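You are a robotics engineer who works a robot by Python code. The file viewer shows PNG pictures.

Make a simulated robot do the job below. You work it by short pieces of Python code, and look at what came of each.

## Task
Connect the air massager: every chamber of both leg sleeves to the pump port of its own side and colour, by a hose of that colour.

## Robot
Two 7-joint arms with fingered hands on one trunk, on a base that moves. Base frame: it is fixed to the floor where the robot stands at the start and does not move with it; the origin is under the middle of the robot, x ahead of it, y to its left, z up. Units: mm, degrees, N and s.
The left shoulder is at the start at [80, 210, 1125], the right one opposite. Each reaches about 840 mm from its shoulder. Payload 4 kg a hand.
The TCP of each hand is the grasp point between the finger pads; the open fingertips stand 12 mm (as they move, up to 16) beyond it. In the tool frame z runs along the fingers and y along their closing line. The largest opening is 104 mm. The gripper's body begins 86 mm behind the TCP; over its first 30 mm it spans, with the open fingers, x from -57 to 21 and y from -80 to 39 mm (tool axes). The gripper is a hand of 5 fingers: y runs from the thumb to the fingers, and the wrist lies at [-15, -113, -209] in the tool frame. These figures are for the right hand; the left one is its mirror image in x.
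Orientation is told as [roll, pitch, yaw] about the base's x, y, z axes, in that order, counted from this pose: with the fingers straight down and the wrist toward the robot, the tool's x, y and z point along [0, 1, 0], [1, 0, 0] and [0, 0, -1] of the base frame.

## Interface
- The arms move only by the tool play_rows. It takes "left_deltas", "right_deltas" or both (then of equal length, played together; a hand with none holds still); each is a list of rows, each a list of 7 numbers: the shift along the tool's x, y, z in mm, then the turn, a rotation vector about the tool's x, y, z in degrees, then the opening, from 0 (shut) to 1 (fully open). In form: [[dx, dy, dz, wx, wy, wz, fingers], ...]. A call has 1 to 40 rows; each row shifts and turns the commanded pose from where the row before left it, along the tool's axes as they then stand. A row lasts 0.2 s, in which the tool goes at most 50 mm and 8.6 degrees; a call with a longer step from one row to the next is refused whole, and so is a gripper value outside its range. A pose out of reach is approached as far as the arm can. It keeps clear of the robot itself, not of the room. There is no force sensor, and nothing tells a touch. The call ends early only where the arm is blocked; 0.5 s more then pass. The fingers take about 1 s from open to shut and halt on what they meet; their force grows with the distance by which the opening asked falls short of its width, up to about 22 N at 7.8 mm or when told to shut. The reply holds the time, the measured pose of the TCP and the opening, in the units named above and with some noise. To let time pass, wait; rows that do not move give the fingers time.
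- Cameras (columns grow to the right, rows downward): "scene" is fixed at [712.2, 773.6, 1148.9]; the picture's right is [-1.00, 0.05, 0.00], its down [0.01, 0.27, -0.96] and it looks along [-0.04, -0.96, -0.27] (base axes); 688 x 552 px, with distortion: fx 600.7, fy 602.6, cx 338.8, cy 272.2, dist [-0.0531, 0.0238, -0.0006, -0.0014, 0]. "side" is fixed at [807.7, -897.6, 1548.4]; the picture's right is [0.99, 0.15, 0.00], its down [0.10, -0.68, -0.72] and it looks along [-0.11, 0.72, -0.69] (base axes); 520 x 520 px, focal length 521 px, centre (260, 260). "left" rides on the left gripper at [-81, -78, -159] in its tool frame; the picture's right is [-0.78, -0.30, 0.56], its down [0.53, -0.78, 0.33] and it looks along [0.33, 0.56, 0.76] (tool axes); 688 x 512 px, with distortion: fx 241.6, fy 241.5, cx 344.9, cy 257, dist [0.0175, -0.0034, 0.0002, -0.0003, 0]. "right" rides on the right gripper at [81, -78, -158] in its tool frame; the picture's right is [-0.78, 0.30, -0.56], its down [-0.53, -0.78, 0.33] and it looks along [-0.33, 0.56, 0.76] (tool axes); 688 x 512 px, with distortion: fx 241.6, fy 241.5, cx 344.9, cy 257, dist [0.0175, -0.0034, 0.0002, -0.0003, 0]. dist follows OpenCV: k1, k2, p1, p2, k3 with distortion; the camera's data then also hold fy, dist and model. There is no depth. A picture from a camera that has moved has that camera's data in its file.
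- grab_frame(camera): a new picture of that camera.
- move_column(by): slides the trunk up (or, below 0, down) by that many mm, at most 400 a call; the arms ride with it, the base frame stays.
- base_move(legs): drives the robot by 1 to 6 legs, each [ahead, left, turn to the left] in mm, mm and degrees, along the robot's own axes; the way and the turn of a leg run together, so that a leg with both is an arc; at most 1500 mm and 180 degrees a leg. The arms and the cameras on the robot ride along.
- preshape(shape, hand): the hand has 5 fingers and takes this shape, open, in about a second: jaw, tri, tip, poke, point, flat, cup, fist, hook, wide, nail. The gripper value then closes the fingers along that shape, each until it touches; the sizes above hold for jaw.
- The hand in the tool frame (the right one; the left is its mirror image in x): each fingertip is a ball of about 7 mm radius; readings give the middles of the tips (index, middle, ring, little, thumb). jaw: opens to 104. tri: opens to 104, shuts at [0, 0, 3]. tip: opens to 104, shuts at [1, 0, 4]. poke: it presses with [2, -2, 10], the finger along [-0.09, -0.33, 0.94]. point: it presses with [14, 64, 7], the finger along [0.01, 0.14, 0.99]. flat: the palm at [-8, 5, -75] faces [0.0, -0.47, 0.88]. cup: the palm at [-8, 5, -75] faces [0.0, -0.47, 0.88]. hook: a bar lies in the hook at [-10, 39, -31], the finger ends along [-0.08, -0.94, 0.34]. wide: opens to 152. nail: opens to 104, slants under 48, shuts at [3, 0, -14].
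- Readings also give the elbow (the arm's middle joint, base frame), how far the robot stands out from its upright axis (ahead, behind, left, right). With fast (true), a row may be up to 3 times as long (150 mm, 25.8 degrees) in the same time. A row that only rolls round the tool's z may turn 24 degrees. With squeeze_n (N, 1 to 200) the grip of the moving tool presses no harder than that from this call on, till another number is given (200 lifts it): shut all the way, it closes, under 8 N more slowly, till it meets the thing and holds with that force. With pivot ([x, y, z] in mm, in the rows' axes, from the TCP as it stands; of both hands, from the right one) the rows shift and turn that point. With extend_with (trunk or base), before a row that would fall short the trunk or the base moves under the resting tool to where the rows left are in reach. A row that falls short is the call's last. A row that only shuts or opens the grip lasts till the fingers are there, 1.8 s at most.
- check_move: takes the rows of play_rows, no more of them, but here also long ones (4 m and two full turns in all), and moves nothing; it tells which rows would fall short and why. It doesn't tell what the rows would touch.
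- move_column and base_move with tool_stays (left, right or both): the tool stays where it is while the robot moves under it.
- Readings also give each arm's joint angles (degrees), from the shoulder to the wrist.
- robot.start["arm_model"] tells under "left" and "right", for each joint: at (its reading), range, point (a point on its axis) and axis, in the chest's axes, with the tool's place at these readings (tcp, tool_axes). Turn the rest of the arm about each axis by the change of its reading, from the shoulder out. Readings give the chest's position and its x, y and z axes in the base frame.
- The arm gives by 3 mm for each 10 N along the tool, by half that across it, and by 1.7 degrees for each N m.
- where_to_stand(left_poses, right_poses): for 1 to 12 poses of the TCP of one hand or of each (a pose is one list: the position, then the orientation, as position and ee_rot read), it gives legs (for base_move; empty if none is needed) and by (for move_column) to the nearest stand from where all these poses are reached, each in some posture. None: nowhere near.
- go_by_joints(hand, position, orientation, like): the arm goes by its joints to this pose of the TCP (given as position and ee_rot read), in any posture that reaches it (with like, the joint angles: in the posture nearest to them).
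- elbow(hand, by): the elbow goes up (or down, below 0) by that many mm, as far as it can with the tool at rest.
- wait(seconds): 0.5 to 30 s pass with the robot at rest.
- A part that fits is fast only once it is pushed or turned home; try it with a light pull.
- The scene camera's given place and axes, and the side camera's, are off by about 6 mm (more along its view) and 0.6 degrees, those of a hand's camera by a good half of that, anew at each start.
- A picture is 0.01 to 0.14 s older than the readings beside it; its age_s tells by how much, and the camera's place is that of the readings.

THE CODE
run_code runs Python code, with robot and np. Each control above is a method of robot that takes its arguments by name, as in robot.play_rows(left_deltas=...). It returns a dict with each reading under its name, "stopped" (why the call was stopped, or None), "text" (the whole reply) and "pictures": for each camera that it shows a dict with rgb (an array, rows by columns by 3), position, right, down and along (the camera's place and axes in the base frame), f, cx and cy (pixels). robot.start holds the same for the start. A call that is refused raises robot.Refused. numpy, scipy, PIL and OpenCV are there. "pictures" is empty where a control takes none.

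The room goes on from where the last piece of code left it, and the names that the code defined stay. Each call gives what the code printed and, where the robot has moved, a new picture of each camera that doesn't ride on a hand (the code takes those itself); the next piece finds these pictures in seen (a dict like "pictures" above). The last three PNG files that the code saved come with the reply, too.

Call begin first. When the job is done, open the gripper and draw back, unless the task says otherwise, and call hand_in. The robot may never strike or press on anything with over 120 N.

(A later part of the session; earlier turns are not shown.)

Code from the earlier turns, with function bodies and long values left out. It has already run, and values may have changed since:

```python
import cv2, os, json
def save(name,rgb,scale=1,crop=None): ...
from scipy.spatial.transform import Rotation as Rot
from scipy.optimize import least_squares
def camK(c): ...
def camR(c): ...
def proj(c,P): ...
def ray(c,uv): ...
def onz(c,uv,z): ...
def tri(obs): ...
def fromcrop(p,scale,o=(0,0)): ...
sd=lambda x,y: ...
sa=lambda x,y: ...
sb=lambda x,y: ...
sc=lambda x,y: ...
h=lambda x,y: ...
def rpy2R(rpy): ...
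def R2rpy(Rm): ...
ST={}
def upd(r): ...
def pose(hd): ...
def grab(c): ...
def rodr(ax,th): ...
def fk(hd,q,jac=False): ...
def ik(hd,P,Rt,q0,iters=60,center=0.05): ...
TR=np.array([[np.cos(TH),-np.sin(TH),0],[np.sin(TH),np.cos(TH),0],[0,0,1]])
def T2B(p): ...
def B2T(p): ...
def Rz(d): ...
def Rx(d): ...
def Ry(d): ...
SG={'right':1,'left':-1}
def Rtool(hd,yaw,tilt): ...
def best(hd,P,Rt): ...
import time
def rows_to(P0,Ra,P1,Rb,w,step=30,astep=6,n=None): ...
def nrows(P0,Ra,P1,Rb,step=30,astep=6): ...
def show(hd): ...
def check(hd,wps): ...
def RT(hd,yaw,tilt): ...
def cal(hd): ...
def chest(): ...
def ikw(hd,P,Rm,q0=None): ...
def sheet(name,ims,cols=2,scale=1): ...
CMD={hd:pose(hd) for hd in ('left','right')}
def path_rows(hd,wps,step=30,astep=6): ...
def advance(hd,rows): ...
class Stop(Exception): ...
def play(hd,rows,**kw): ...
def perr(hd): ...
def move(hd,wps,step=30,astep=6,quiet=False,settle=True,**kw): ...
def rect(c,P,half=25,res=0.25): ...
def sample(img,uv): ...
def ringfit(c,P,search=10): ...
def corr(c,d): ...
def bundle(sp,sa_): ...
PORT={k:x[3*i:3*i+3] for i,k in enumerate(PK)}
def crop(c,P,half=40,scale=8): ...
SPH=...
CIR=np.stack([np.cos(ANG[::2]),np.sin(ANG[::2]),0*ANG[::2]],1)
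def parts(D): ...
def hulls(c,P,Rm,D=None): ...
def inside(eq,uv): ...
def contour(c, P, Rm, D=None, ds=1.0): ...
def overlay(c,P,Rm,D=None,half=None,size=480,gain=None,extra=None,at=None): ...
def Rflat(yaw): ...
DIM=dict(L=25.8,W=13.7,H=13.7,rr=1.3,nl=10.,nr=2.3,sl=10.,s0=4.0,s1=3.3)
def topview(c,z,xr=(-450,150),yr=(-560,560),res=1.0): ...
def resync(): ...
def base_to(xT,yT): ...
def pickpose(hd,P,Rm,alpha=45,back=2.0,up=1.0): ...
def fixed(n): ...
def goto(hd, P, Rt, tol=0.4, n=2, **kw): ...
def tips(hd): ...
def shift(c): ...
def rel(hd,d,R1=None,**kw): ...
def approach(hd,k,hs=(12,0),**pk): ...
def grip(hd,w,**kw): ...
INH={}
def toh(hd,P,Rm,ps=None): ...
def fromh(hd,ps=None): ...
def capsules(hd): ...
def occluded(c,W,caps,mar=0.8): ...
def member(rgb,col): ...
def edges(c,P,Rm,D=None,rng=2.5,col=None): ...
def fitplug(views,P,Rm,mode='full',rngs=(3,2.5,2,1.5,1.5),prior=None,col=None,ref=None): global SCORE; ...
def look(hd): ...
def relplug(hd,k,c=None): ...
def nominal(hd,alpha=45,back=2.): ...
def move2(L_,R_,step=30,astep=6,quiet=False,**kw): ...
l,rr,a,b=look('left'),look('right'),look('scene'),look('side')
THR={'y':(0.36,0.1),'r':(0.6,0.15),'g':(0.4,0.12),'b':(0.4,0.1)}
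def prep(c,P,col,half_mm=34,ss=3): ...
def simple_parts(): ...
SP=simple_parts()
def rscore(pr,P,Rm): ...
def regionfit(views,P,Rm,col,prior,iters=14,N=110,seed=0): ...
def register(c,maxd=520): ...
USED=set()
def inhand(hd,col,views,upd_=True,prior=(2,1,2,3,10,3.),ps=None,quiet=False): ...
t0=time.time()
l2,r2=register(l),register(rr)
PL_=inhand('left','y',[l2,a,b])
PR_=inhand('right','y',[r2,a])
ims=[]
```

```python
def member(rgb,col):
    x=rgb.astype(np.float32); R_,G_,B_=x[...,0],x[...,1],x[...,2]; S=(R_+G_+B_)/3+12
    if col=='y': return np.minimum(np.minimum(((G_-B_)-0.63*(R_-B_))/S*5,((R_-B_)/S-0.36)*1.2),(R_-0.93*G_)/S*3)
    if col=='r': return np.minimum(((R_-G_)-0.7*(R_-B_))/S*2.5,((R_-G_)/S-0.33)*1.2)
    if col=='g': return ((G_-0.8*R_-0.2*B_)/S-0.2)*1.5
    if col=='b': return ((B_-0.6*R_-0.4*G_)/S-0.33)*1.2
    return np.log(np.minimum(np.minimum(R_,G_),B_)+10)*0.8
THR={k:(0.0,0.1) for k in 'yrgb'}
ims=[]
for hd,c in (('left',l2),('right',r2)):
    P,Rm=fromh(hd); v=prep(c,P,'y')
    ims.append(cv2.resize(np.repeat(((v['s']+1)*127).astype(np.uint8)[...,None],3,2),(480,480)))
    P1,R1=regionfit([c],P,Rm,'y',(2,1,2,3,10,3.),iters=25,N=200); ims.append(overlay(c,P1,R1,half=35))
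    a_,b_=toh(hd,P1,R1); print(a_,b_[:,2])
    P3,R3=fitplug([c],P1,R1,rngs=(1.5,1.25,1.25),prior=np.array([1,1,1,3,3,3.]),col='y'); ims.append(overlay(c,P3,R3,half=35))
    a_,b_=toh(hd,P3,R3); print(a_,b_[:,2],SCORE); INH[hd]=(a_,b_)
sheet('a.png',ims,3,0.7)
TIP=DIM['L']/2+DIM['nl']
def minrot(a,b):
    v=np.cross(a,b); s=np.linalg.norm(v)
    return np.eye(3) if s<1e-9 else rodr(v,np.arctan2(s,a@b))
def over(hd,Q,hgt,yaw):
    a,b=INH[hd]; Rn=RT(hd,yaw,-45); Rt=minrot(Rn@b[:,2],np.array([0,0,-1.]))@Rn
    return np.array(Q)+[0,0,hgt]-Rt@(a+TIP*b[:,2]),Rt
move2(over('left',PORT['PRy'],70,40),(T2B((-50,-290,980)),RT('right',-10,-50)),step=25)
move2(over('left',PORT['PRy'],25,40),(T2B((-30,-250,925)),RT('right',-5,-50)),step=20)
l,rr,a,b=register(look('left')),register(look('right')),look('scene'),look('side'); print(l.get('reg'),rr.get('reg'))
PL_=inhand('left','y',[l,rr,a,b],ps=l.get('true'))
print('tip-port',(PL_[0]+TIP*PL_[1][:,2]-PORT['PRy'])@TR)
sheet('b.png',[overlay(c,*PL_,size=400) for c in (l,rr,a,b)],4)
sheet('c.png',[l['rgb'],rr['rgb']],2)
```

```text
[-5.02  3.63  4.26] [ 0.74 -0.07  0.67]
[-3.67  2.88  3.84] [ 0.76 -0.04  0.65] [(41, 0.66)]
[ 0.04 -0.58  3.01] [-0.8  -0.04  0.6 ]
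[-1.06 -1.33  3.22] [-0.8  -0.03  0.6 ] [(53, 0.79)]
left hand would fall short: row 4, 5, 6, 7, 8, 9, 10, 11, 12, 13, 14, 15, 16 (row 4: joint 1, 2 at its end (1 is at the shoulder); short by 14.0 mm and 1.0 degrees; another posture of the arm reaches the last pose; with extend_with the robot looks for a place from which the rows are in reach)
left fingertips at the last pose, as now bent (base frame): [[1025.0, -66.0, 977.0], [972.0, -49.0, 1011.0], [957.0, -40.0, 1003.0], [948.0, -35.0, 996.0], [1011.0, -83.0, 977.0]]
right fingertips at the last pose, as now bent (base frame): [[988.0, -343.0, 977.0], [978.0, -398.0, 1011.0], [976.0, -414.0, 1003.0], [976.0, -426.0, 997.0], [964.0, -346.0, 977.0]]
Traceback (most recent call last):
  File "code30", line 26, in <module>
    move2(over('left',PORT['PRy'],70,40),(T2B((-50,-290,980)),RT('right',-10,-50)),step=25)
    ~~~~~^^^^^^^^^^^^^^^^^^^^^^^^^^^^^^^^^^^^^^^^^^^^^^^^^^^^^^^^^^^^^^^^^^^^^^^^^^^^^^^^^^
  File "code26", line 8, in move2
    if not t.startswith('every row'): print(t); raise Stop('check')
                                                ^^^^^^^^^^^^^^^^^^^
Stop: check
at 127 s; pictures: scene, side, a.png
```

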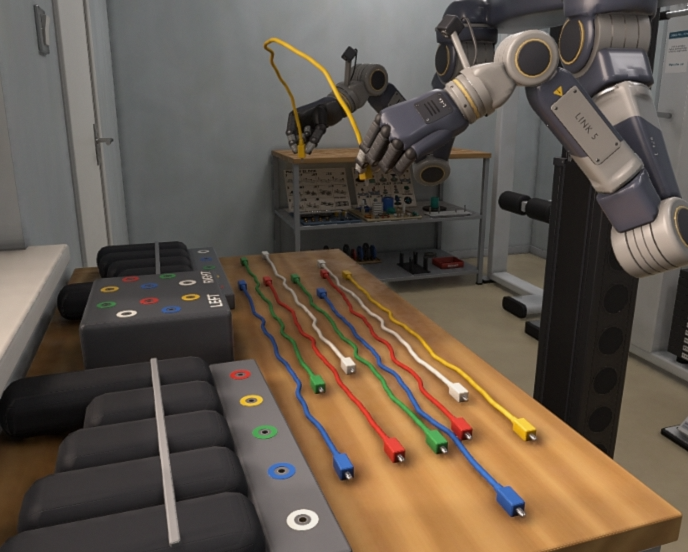

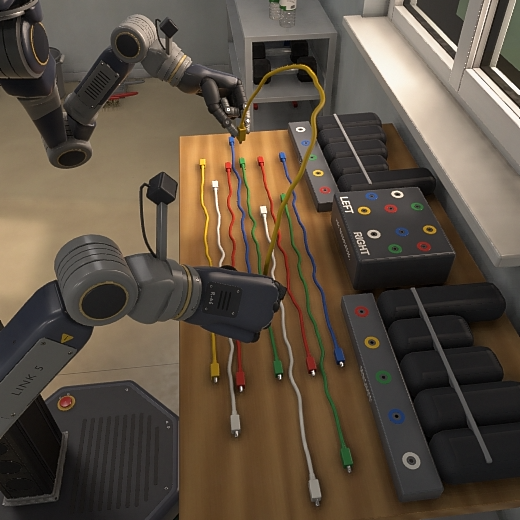

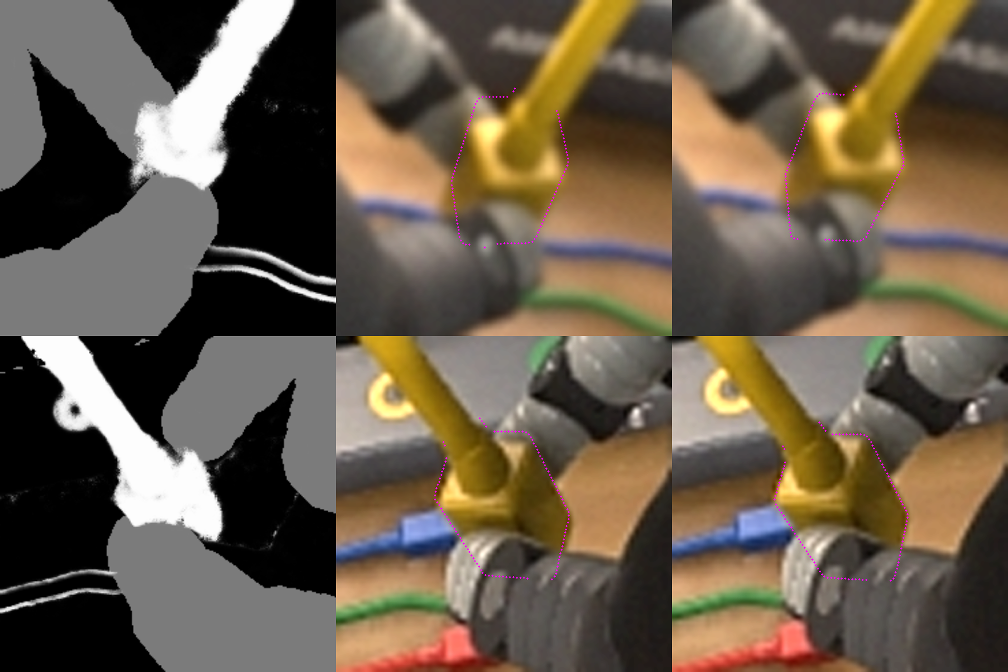

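```python
def fkw(hd,q):
    c,A=chest(); p,Rm,pts,axs=fk(hd,q,True); return c+A@p,A@Rm,c+pts@A.T
def postures(hd,P,Rt,n=40,seed=1):
    rs=np.random.RandomState(seed); c,A=chest(); out=[]
    for i in range(n):
        q0=np.array([rs.uniform(-70,70),rs.uniform(10,90),rs.uniform(-90,90),rs.uniform(40,120),rs.uniform(-70,70),rs.uniform(-100,-30),rs.uniform(-70,70)])
        q,e,m,el=ik(hd,A.T@(P-c),A.T@Rt,q0,25,center=0.005)
        if e<0.5 and m>5 and q[1]>5 and q[5]<0: out.append((q,m,B2T(c+A@el)))
    return out
def jpath(hd,q1):
    q0=np.array(ST[hd+'_joint angles']); P0,Ra,_=fkw(hd,q0); P1,Rb,_=fkw(hd,q1); dev=0;ang=0;tr=[]
    for t in np.linspace(0,1,11):
        p,r_,pts=fkw(hd,q0+t*(q1-q0)); dev=max(dev,np.linalg.norm(p-P0-t*(P1-P0))); ang=max(ang,np.degrees(Rot.from_matrix(r_@Ra.T).magnitude())); tr.append(B2T(p))
    return dev,ang,np.array(tr)
res_=[]
for p in ((-300,80,1060),(-230,60,1050),(-150,40,1040)):
    for q,m,el in postures('left',T2B(p),RT('left',25,-45),25):
        d,an,tr=jpath('left',q); res_.append((d,an,p,q,m,el,tr))
res_.sort(key=lambda a:a[0])
for r_ in res_[:12]: print('%.0f %.0f'%r_[:2],r_[2],r_[3].round(),round(r_[4]),r_[5].round(),r_[6][5].round())
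```

```text
86 11 (-300, 80, 1060) [ -37.   36.   72.  131.   13. -110.    7.] 5 [-535.  -28.  986.] [-339.   74.  984.]
87 12 (-300, 80, 1060) [ -29.   25.   59.  131.   21. -107.   18.] 8 [-561.   17.  959.] [-342.   69.  986.]
88 13 (-300, 80, 1060) [ -26.   24.   56.  131.   23. -106.   20.] 9 [-566.   26.  955.] [-343.   68.  986.]
88 13 (-300, 80, 1060) [ -25.   23.   55.  131.   23. -106.   21.] 9 [-567.   29.  954.] [-343.   68.  986.]
91 14 (-300, 80, 1060) [ -16.   19.   45.  131.   27. -104.   25.] 11 [-579.   52.  946.] [-346.   64.  984.]
95 15 (-300, 80, 1060) [  -6.   17.   33.  131.   29. -102.   29.] 13 [-589.   72.  942.] [-348.   59.  983.]
95 11 (-300, 80, 1060) [ -43.   68.   91.  131.  -15. -109.  -28.] 6 [-469. -116. 1124.] [-332.   92.  973.]
98 17 (-300, 80, 1060) [   4.   15.   22.  131.   31. -100.   32.] 15 [-596.   87.  939.] [-350.   53.  982.]
99 17 (-300, 80, 1060) [   5.   15.   20.  131.   31. -100.   32.] 15 [-597.   88.  939.] [-351.   53.  982.]
102 18 (-300, 80, 1060) [ 14.  15.  11. 131.  33. -99.  34.] 16 [-602.  100.  938.] [-352.   48.  982.]
103 18 (-300, 80, 1060) [ 17.  15.   8. 131.  33. -98.  35.] 16 [-604.  104.  938.] [-352.   46.  982.]
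104 26 (-300, 80, 1060) [ 69.  21. -50. 131.  42. -88.  48.] 16 [-639.  185.  949.] [-334.    5. 1020.]
at 127 s; pictures: none, as the robot has not moved
```

```python
def byjoints(hd,P,Rt,like):
    r=upd(robot.go_by_joints(hand=hd,position=[float(v) for v in P],orientation=[float(v) for v in R2rpy(Rt)],like=[float(v) for v in like]))
    CMD[hd]=(np.array(P,float),Rt); show(hd); print('  err',*perr(hd)); return r
r=byjoints('left',T2B((-280,70,1060)),RT('left',25,-45),[10,20,15,128,30,-98,33]); show('right')
```

```text
Traceback (most recent call last):
  File "code32", line 5, in <module>
    r=byjoints('left',T2B((-280,70,1060)),RT('left',25,-45),[10,20,15,128,30,-98,33]); show('right')
  File "code32", line 3, in byjoints
    r=upd(robot.go_by_joints(hand=hd,position=[float(v) for v in P],orientation=[float(v) for v in R2rpy(Rt)],like=[float(v) for v in like]))
          ~~~~~~~~~~~~~~~~~~^^^^^^^^^^^^^^^^^^^^^^^^^^^^^^^^^^^^^^^^^^^^^^^^^^^^^^^^^^^^^^^^^^^^^^^^^^^^^^^^^^^^^^^^^^^^^^^^^^^^^^^^^^^^^^^^
Refused: it found no way there; nothing moved
at 127 s; pictures: scene, side
```

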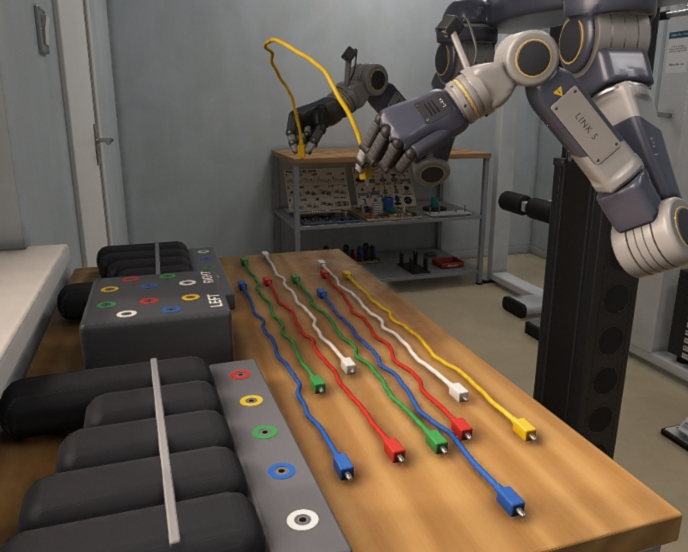

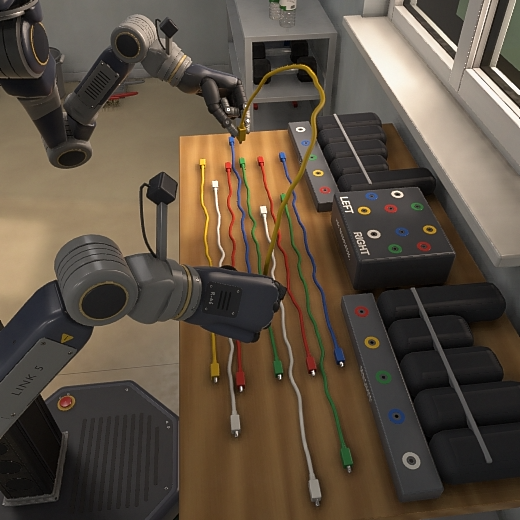

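```python
res_=[]
for p in ((-300,80,990),(-250,60,980),(-300,80,1130),(-300,40,1000)):
    for q,m,el in postures('left',T2B(p),RT('left',25,-45),20):
        d,an,tr=jpath('left',q); sink=min(tr[0,2],tr[-1,2])-tr[:,2].min()
        if sink<45: res_.append((d,an,p,q,m,el,tr,sink))
res_.sort(key=lambda a:a[0])
for r_ in res_[:12]: print('%.0f %.0f'%r_[:2],r_[2],r_[3].round(),round(r_[4]),r_[5].round(),r_[6][5].round(),round(r_[7]))
```

```text
33 3 (-300, 40, 1000) [-73.  27.  99. 130.  16. -89.   9.] 17 [-637.  -47.  967.] [-311.   74. 1004.] 6
44 5 (-300, 80, 990) [-60.  26.  98. 127.  22. -94.   2.] 20 [-608.  -37.  966.] [-319.   98.  991.] 10
58 7 (-250, 60, 980) [-54.  22.  81. 118.  19. -84.  11.] 29 [-610.  -10.  954.] [-302.   86.  972.] 18
60 7 (-250, 60, 980) [-56.  27.  85. 118.  17. -85.   7.] 29 [-599.  -32.  965.] [-302.   88.  971.] 19
66 9 (-250, 60, 980) [-38.  10.  58. 118.  25. -79.  23.] 29 [-636.   50.  936.] [-309.   79.  966.] 22
73 10 (-250, 60, 980) [-28.   8.  46. 118.  26. -78.  26.] 29 [-640.   64.  935.] [-314.   76.  960.] 25
73 10 (-250, 60, 980) [-28.   8.  46. 118.  26. -78.  26.] 29 [-640.   64.  935.] [-314.   76.  960.] 25
79 12 (-250, 60, 980) [-18.   7.  36. 118.  27. -77.  27.] 29 [-643.   72.  934.] [-318.   72.  955.] 29
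87 13 (-250, 60, 980) [ -6.   6.  22. 118.  27. -76.  29.] 29 [-645.   80.  933.] [-324.   67.  949.] 34
90 14 (-250, 60, 980) [ -2.   6.  18. 118.  27. -76.  29.] 29 [-646.   83.  933.] [-325.   65.  948.] 35
90 14 (-250, 60, 980) [ -0.   6.  17. 118.  28. -76.  29.] 29 [-646.   84.  933.] [-326.   65.  947.] 35
96 15 (-250, 60, 980) [ 11.   6.   4. 118.  28. -75.  30.] 29 [-648.   90.  933.] [-330.   59.  943.] 37
at 127 s; pictures: none, as the robot has not moved
```

```python
r=byjoints('left',T2B((-250,60,980)),RT('left',25,-45),[-38,14,58,118,25,-79,23]); show('right')
print(check('left',[over('left',PORT['PRy'],70,40)]))
```

```text
Traceback (most recent call last):
  File "code34", line 2, in <module>
    r=byjoints('left',T2B((-250,60,980)),RT('left',25,-45),[-38,14,58,118,25,-79,23]); show('right')
  File "code32", line 3, in byjoints
    r=upd(robot.go_by_joints(hand=hd,position=[float(v) for v in P],orientation=[float(v) for v in R2rpy(Rt)],like=[float(v) for v in like]))
          ~~~~~~~~~~~~~~~~~~^^^^^^^^^^^^^^^^^^^^^^^^^^^^^^^^^^^^^^^^^^^^^^^^^^^^^^^^^^^^^^^^^^^^^^^^^^^^^^^^^^^^^^^^^^^^^^^^^^^^^^^^^^^^^^^^
Refused: it found no way there; nothing moved
at 127 s; pictures: scene, side
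```

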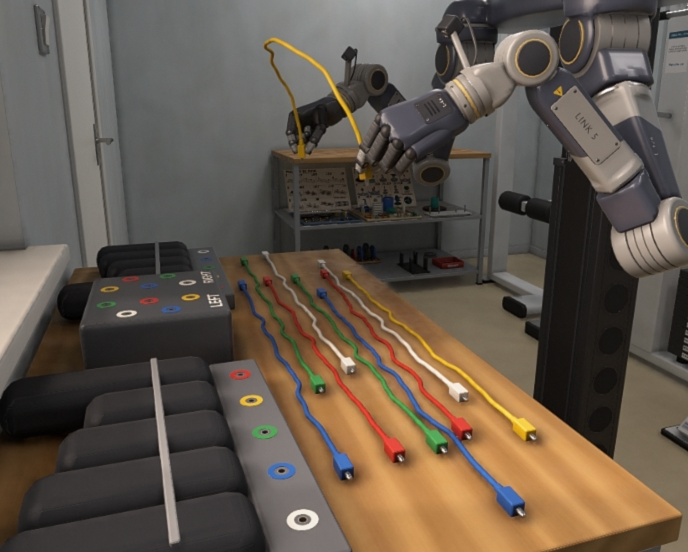

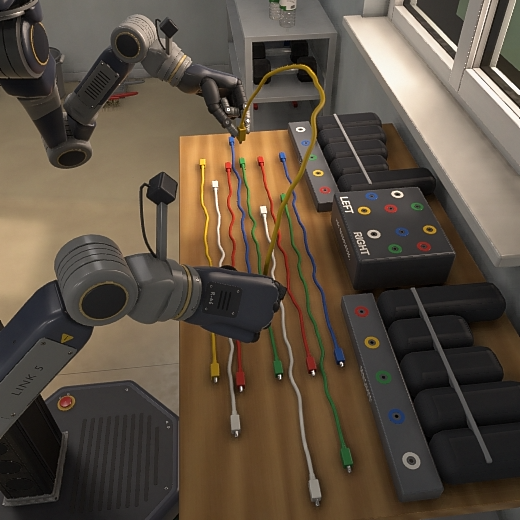

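```python
cands=[]
for p in ((-300,80,990),(-200,60,990),(-150,30,1000),(-100,20,1000),(-200,130,990),(-50,0,1010),(-300,130,980)):
    for q,m,el in postures('left',T2B(p),RT('left',25,-45),14):
        d,an,tr=jpath('left',q); sink=min(tr[0,2],tr[-1,2])-tr[:,2].min()
        if sink<48 and tr[:,2].min()>935 and an<35 and d<170: cands.append((d,an,p,q,m,el,tr,sink))
cands.sort(key=lambda a:a[0]); print(len(cands))
done=False
for cnd in cands:
    try:
        r=byjoints('left',T2B(cnd[2]),RT('left',25,-45),cnd[3]); print('went',cnd[:5]); done=True; break
    except robot.Refused as e: print('no',cnd[2],cnd[3].round(),round(cnd[0]),round(cnd[7]))
```

```text
11
no (-300, 80, 990) [-60.  26.  98. 127.  22. -94.   2.] 44 10
no (-300, 130, 980) [-40.  16.  84. 121.  33. -95.   4.] 55 14
left T [-299.89  130.16  980.6 ] rpy [-44.8   0.2  39.7] w 2.7 q [-24.   6.  62. 121.  39. -89.  13.] elb [-646.   65.  935.]
  err [-0.07 -0.18 -0.6 ] [-0.03 -0.28  0.  ]
went (np.float64(59.43849507531679), np.float64(9.368510959536295), (-300, 130, 980), array([-25.79,   6.36,  64.34, 121.11,  39.04, -88.67,  12.42]), np.float64(25.892178963110226))
at 132 s; pictures: scene, side
```

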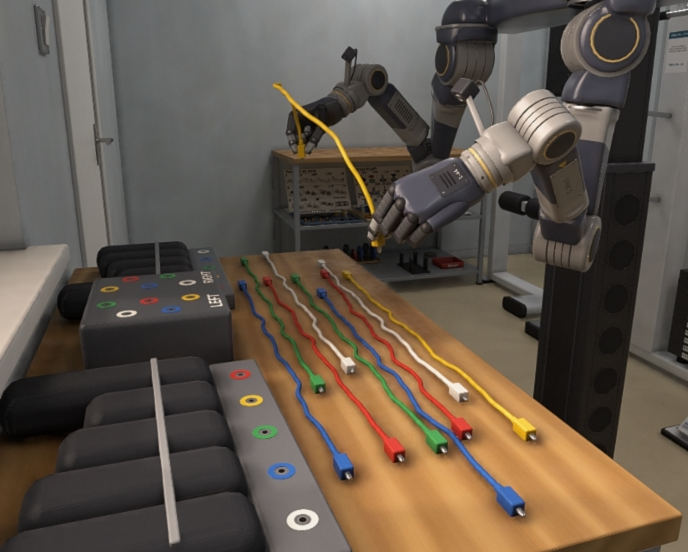

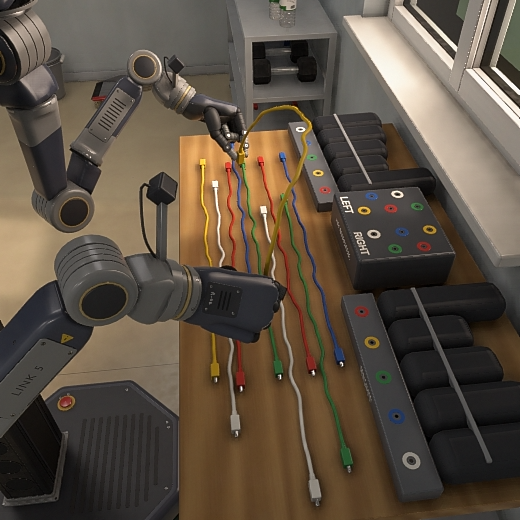

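```python
move2(over('left',PORT['PRy'],70,40),(T2B((-50,-290,980)),RT('right',-10,-50)),step=25)
move2(over('left',PORT['PRy'],25,40),(T2B((-30,-250,925)),RT('right',-5,-50)),step=20)
l,rr,a,b=register(look('left')),register(look('right')),look('scene'),look('side'); print(l.get('reg'),rr.get('reg'))
PL_=inhand('left','y',[l,rr,a,b],ps=l.get('true'))
print('tip-port',(PL_[0]+TIP*PL_[1][:,2]-PORT['PRy'])@TR)
sheet('b.png',[overlay(c,*PL_,size=400) for c in (l,rr,a,b)],4)
sheet('c.png',[l['rgb'],rr['rgb']],2)
```

```text
left T [ 57.49 -35.45 978.4 ] rpy [-49.2  -2.2  54.8] w 2.7 q [-24.  58.  44.  47. -21. -36.  43.] elb [-441.  -23. 1062.]
  err [-2.09 -0.84 -0.39] [-0.08 -0.01 -0.02]
right T [ -51.64 -291.43  981.4 ] rpy [50.   0.   4.3] w 8.4 q [ 42.  57. -62.  64.  79. -44.  27.] elb [-486. -505. 1060.]
  err [ 1.23  1.8  -1.4 ] [-0.  -0.   0.4]
left T [ 55.76 -35.72 933.2 ] rpy [-49.2  -2.2  54.8] w 2.7 q [-23.  55.  44.  42. -19. -29.  43.] elb [-443.  -14. 1049.]
  err [-0.49 -0.14 -0.19] [-0.08 -0.01 -0.02]
right T [ -30.76 -249.67  926.1 ] rpy [50.3  0.   9.5] w 8.3 q [ 30.  56. -58.  47.  89. -40.   9.] elb [-458. -466. 1053.]
  err [ 0.82 -0.13 -1.1 ] [-0.3  -0.05  0.2 ]
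(3, 0.027261746944750104) (13, 0.04767283613664994)
left inhand [-1.72  2.83  8.75] alpha 37.4 side -6.3 roll 7.9 axis(T) [-0.09 -0.   -1.  ] [(39, 0.92), (52, 0.85), (5, 0.4), (28, 0.93)] edge-region tip [-0.5   0.12 -0.39]
tip-port [-0.65 -0.9  20.53]
at 139 s; pictures: scene, side, b.png, c.png
```

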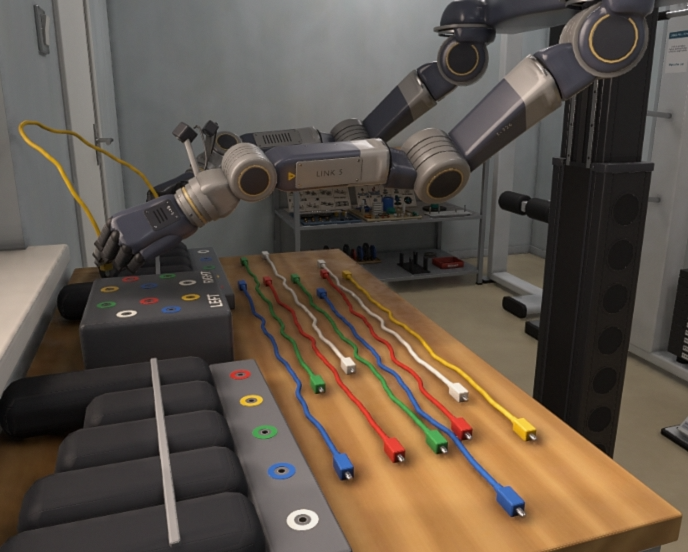

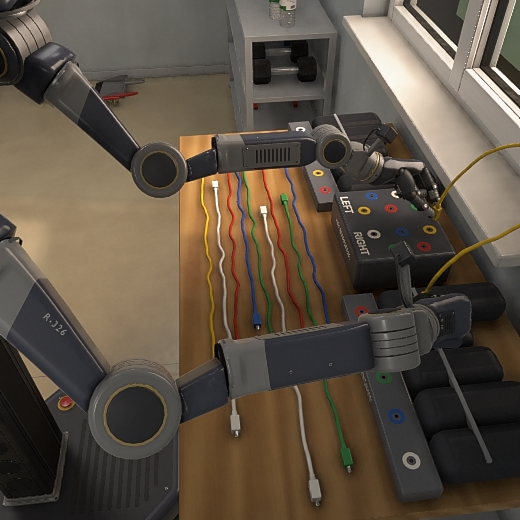

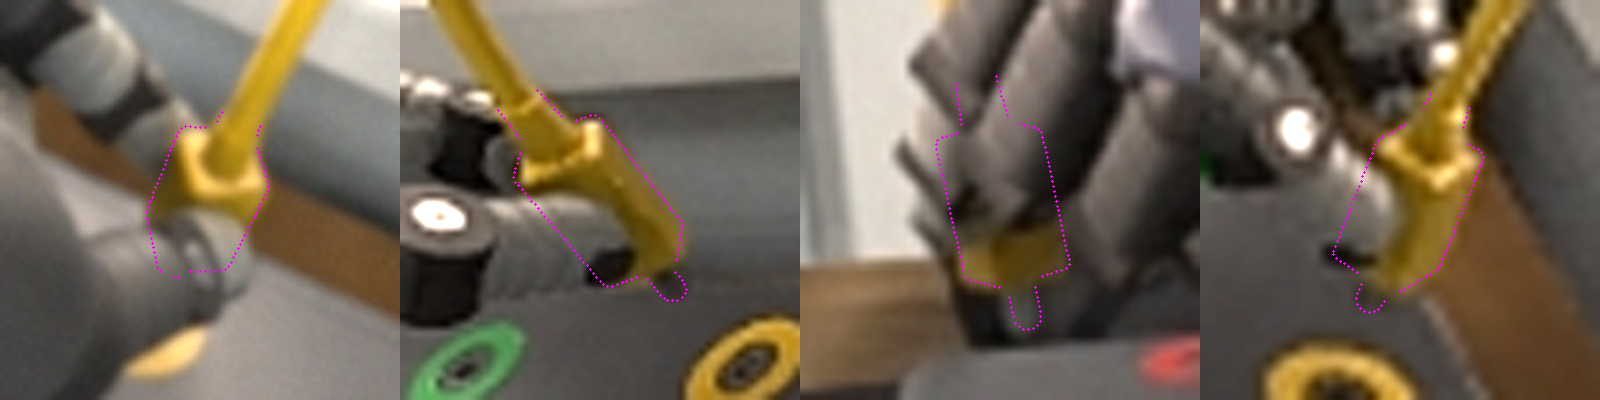

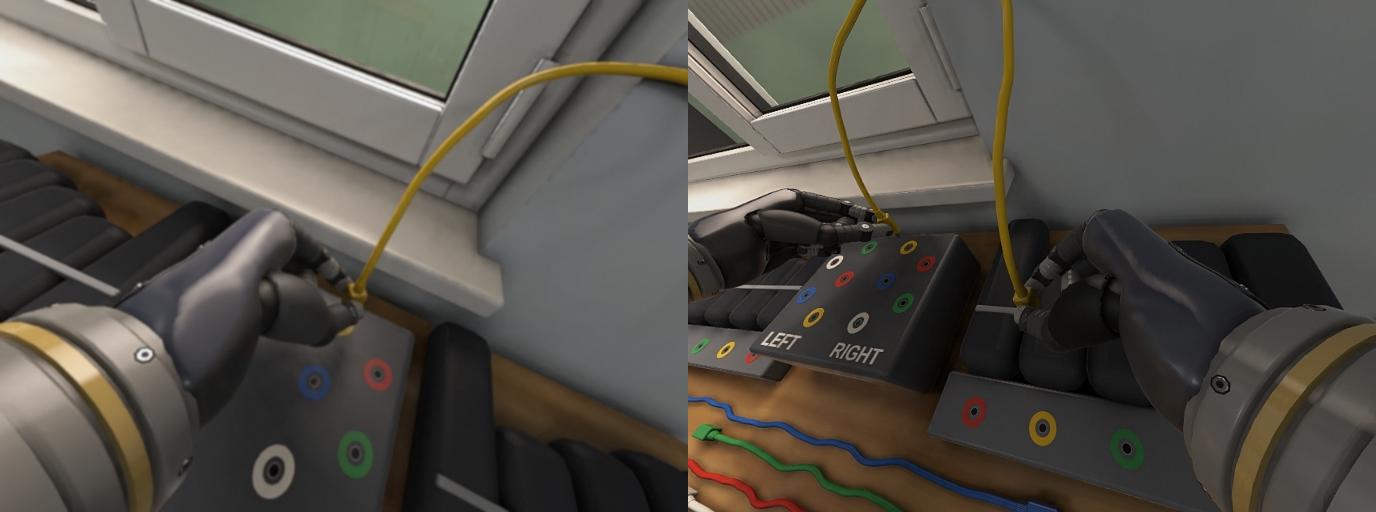

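```python
OTHER={'left':'right','right':'left'}
LAST={}
def inview(c,P,m=14):
    X=(P-c['position'])@camR(c).T
    if X[2]<30 or np.hypot(X[0],X[1])>1.7*X[2]: return False
    uv=proj(c,P)[0]; H,W=c['rgb'].shape[:2]; return m<uv[0]<W-m and m<uv[1]<H-m
def measure(hd,port,cams=None,prior=(1.2,.8,1.2,2,5,2.),quiet=True):
    col=port[2]; cams=cams or LAST['cams']; LAST['cams']=cams
    vs=[]
    for n in cams:
        c=look(n)
        if n in CMD: c=register(c)
        if inview(c,pose(hd)[0]): vs.append(c)
    ps=next((c.get('true') for c in vs if c['hand']==hd),None)
    P,Rm=inhand(hd,col,vs,ps=ps,prior=prior,quiet=quiet)
    e=P+TIP*Rm[:,2]-PORT[port]; a,b=INH[hd]; n=b[:,2]
    print('%s tip-port'%port,e@TR,'lean',np.degrees((Rm[:,2]@TR)[:2]),'| inhand',a,'al %.0f'%np.degrees(np.arctan2(n[2],-SG[hd]*n[0])),SCORE,[c.get('reg',(0,))[0] for c in vs],'w',ST[hd+'_width'])
    LAST.update(views=vs,P=P,R=Rm,e=e,port=port); return e,Rm[:,2]
def adjust(hd,e,ax,hgt,rot=1.0,step=8,gain=1.0):
    a,b=INH[hd]; P,Rm=CMD[hd]; tipc=P+Rm@(a+TIP*b[:,2])
    dR=Rot.from_rotvec(rot*Rot.from_matrix(minrot(ax,np.array([0,0,-1.]))).as_rotvec()).as_matrix()
    d=np.array([-gain*e[0],-gain*e[1],hgt-e[2]])
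    move(hd,[(tipc+dR@(P-tipc)+d,dR@Rm)],step=step,astep=3,quiet=True)
def lastims(size=400,model=True):
    return [overlay(c,LAST['P'],LAST['R'] if model else None,size=size,extra=[PORT[LAST['port']]],at=LAST['P']+8*LAST['R'][:,2]) for c in LAST['views']]
LAST['cams']=['left','right','side']
e=PL_[0]+TIP*PL_[1][:,2]-PORT['PRy']; adjust('left',e,PL_[1][:,2],10)
e,ax=measure('left','PRy'); adjust('left',e,ax,4)
e,ax=measure('left','PRy')
sheet('b.png',lastims(480)+lastims(480,False),3)
```

```text
PRy tip-port [-2.13 -1.34 10.87] lean [-0.77 -1.37] | inhand [-2.04  0.84  6.65] al 38 [(43, 0.98), (50, 0.8), (26, 0.73)] [3, 11, 0] w 2.7
PRy tip-port [-0.31 -0.67  4.07] lean [ 2.52 -2.28] | inhand [-3.44  0.36  5.71] al 41 [(43, 0.74), (45, 0.69), (25, 0.68)] [2, 10, 0] w 2.7
at 145 s; pictures: scene, side, b.png
```

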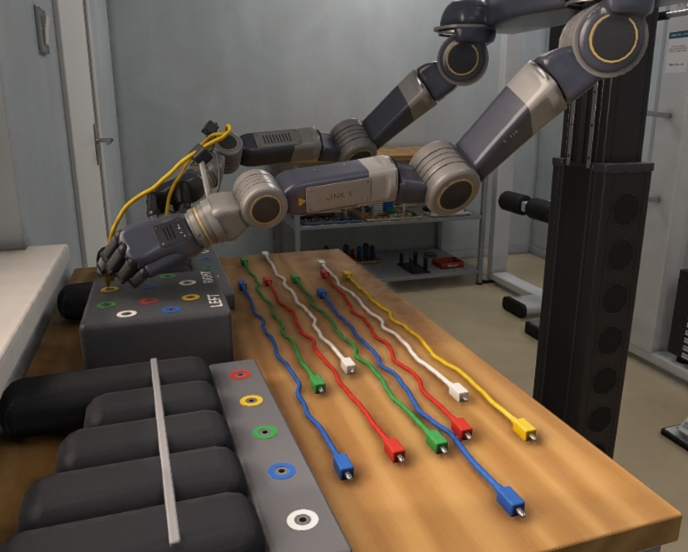

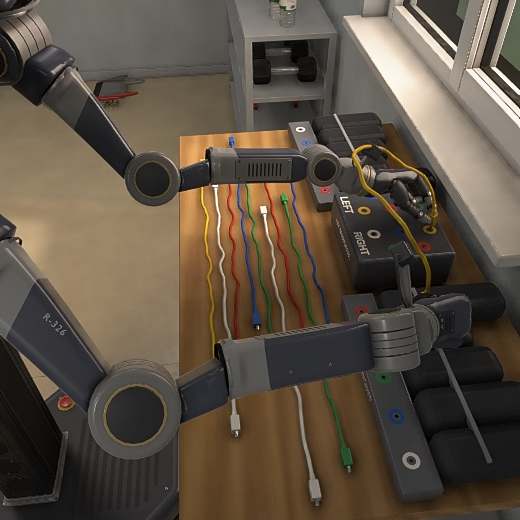

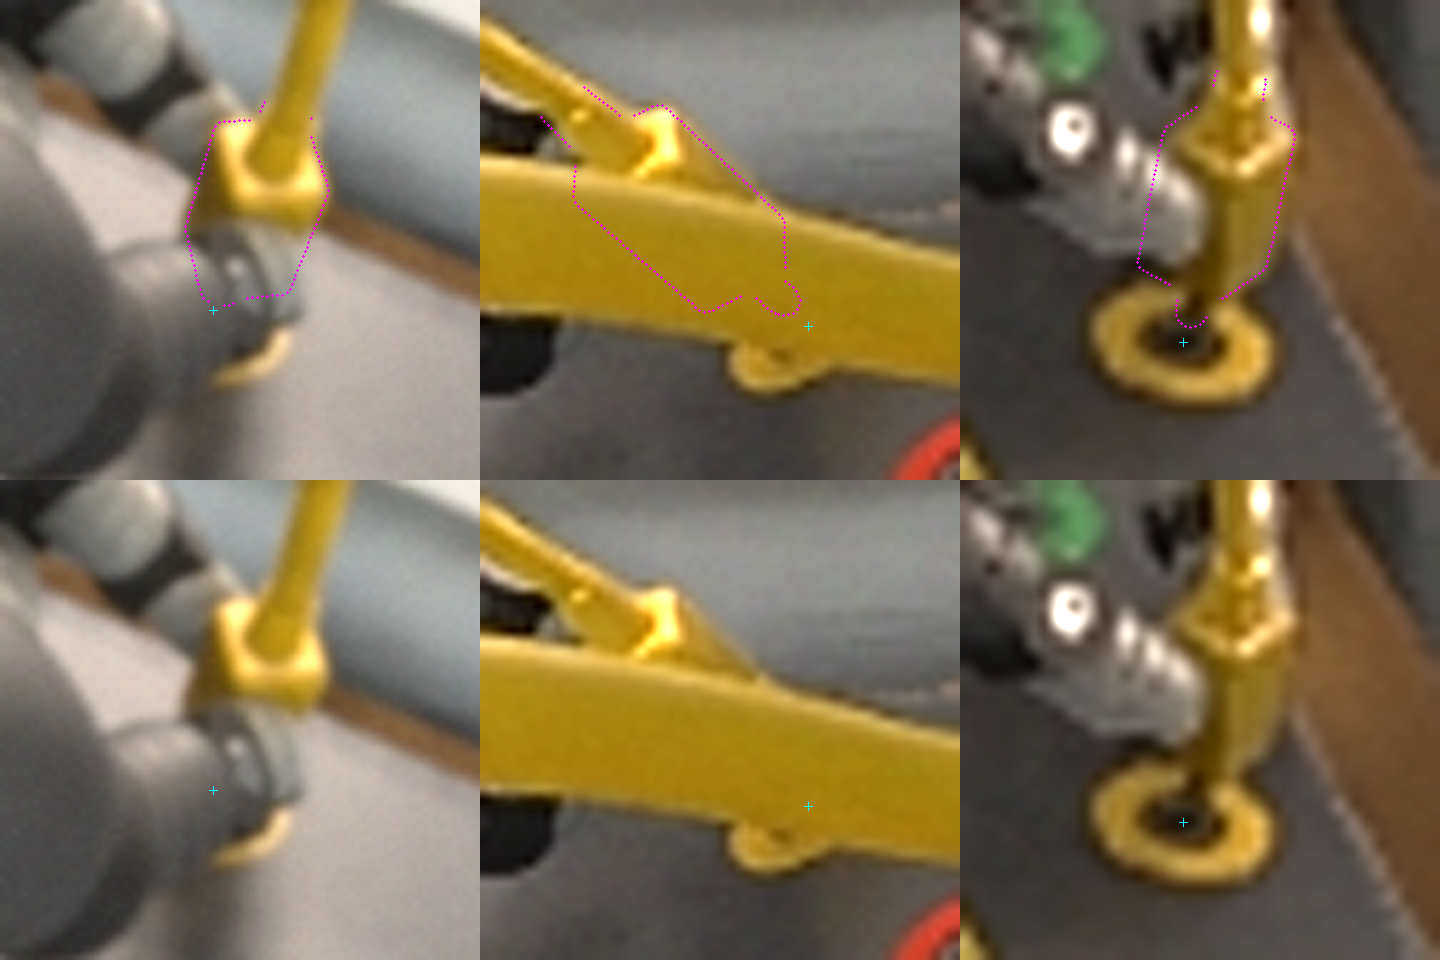

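```python
rel('left',(0,0,4))
move('right',[over('right',PORT['SRy'],70,-35)],step=20,astep=4)
e,ax=measure('left','PRy')
sheet('b.png',lastims(400),3)
sheet('c.png',[c['rgb'] for c in LAST['views'][:2]],2)
```

```text
right T [-106.75 -255.99  924.2 ] rpy [ 53.1  -1.6 -20.8] w 10.1 q [ 46.  27. -63.  89.  12. -39.  78.] elb [-580. -437.  962.]
  err [0.74 1.18 1.25] [-0.05 -0.21  0.37]
PRy tip-port [-0.54 -0.29  9.69] lean [-2.1  -2.13] | inhand [-1.43  1.75  5.44] al 38 [(45, 0.8), (54, 0.43), (26, 0.65)] [2, 7, 0] w 2.7
at 147 s; pictures: scene, side, b.png, c.png
```

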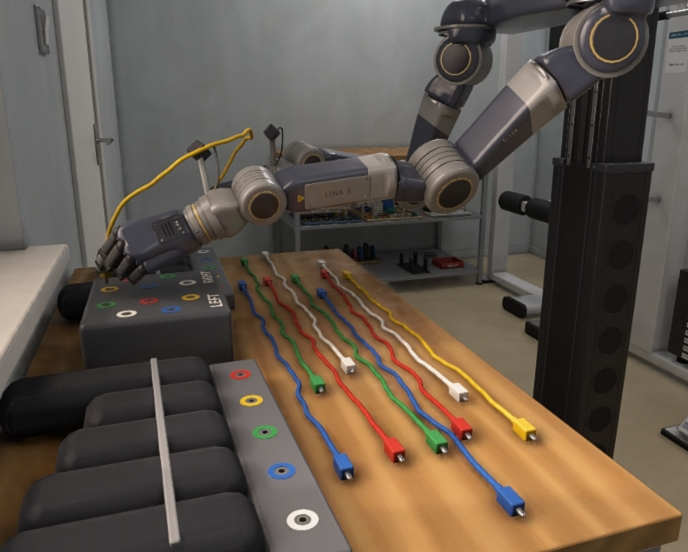

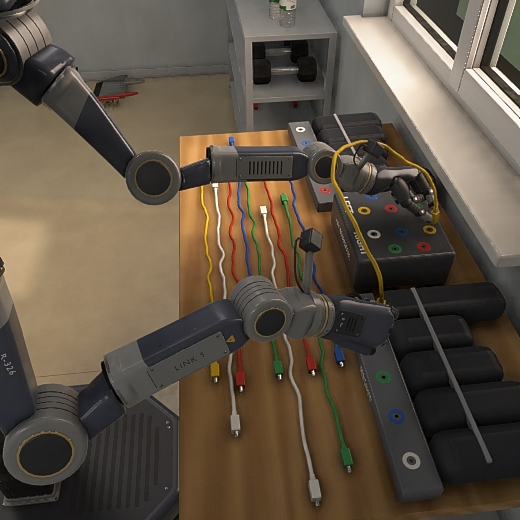

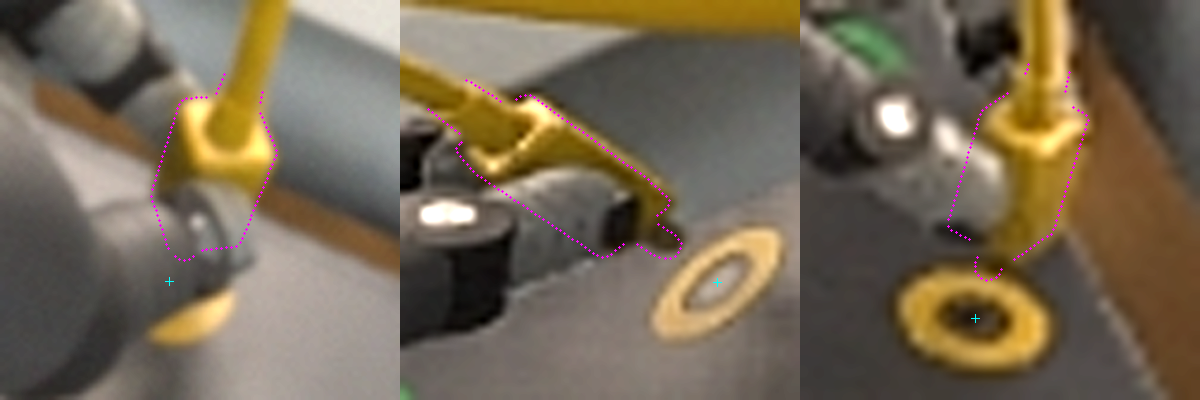

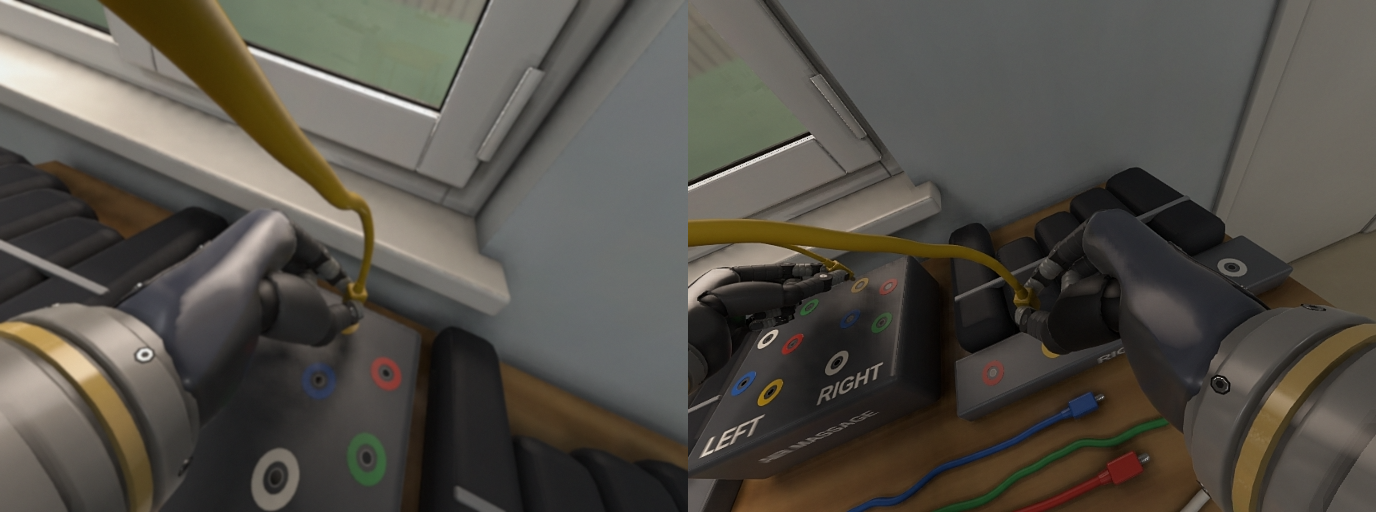

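```python
adjust('left',e,ax,3,rot=0); e,ax=measure('left','PRy'); ims=lastims(400)
if np.hypot(*e[:2])>0.9: adjust('left',e,ax,2,rot=0); e,ax=measure('left','PRy')
adjust('left',e,ax,-3.5,rot=0,step=2); e,ax=measure('left','PRy'); print(perr('left'))
sheet('b.png',ims+lastims(400),3)
```

```text
PRy tip-port [-0.54 -0.43  1.63] lean [-3.09 -1.87] | inhand [-3.48  3.12  5.43] al 37 [(46, 0.8), (50, 0.68), (26, 0.69)] [2, 6, 0] w 2.7
PRy tip-port [0.76 0.16 0.43] lean [-2.82 -2.44] | inhand [-2.5   1.69  7.06] al 38 [(45, 0.76), (53, 0.64), (25, 0.68)] [2, 6, 0] w 3.0
(array([ 0.39, -0.42, -3.48]), array([ 0.09,  0.22, -0.  ]))
at 150 s; pictures: scene, side, b.png
```

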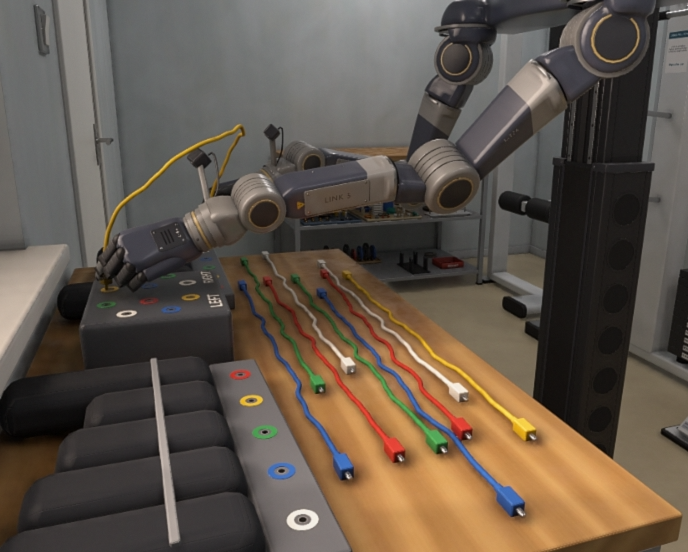

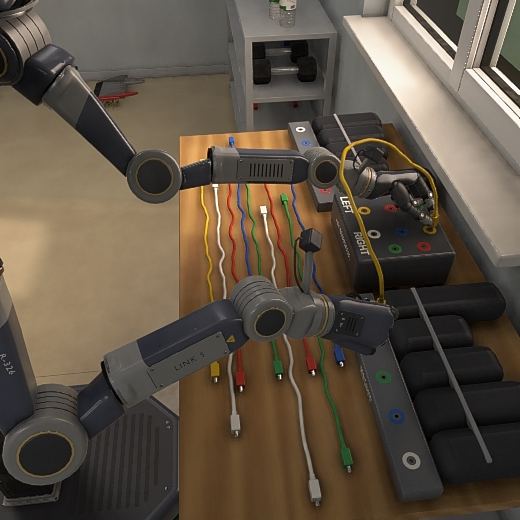

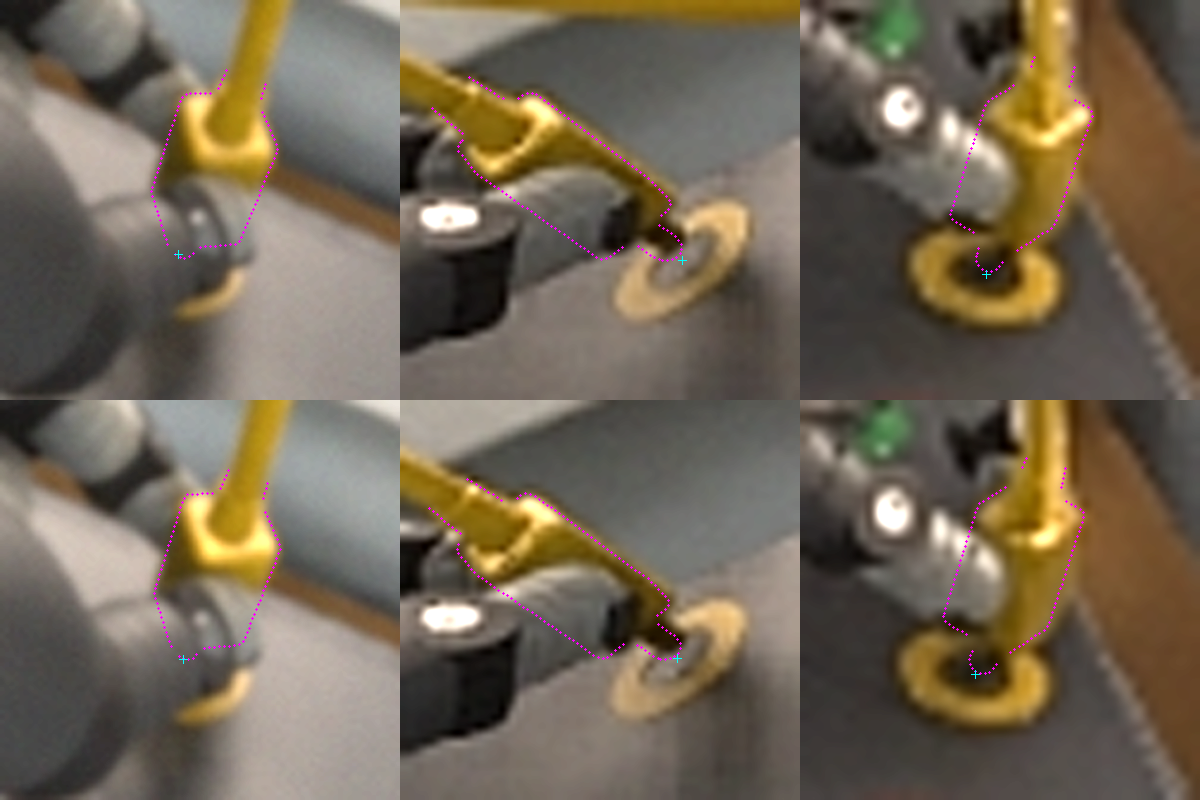

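```python
vs=LAST['views']; a=look('scene'); Q=PORT['PRy']
ims=[overlay(vs[1],None,None,at=Q+[0,0,8],half=20,size=600,extra=[Q,Q+[0,0,10]]),overlay(vs[2],None,None,at=Q+[0,0,8],half=14,size=600,extra=[Q,Q+[0,0,10]]),overlay(a,None,None,at=Q+[0,0,8],half=16,size=600,extra=[Q,Q+[0,0,10]]),overlay(a,None,None,at=Q+[-30,20,15],half=50,size=600,extra=[Q])]
sheet('b.png',ims,2)
for vv in ([vs[1],vs[2]],[vs[0],vs[2]],[vs[0],vs[1]]):
    P,Rm=fitplug(vv,LAST['P'],LAST['R'],prior=np.array([2,2,2,3,3,3.]),col='y',rngs=(2,1.5,1.5)); print((P+TIP*Rm[:,2]-Q)@TR,np.degrees(Rm[:,2]@TR)[:2],SCORE)
print([c.get('reg') for c in vs],vs[0]['true'][0]-vs[0]['poses']['left'][0])
```

```text
[0.7  0.32 0.45] [-2.86 -1.81] [(53, 0.62), (25, 0.68)]
[ 1.65 -0.01  0.04] [-1.67 -2.92] [(43, 0.7), (26, 0.65)]
[0.33 0.08 0.28] [-3.76 -2.66] [(45, 0.71), (53, 0.62)]
[(2, 0.007344980071067653), (6, 0.034997063562656194), None] [0.55 0.37 0.14]
at 150 s; pictures: b.png
```

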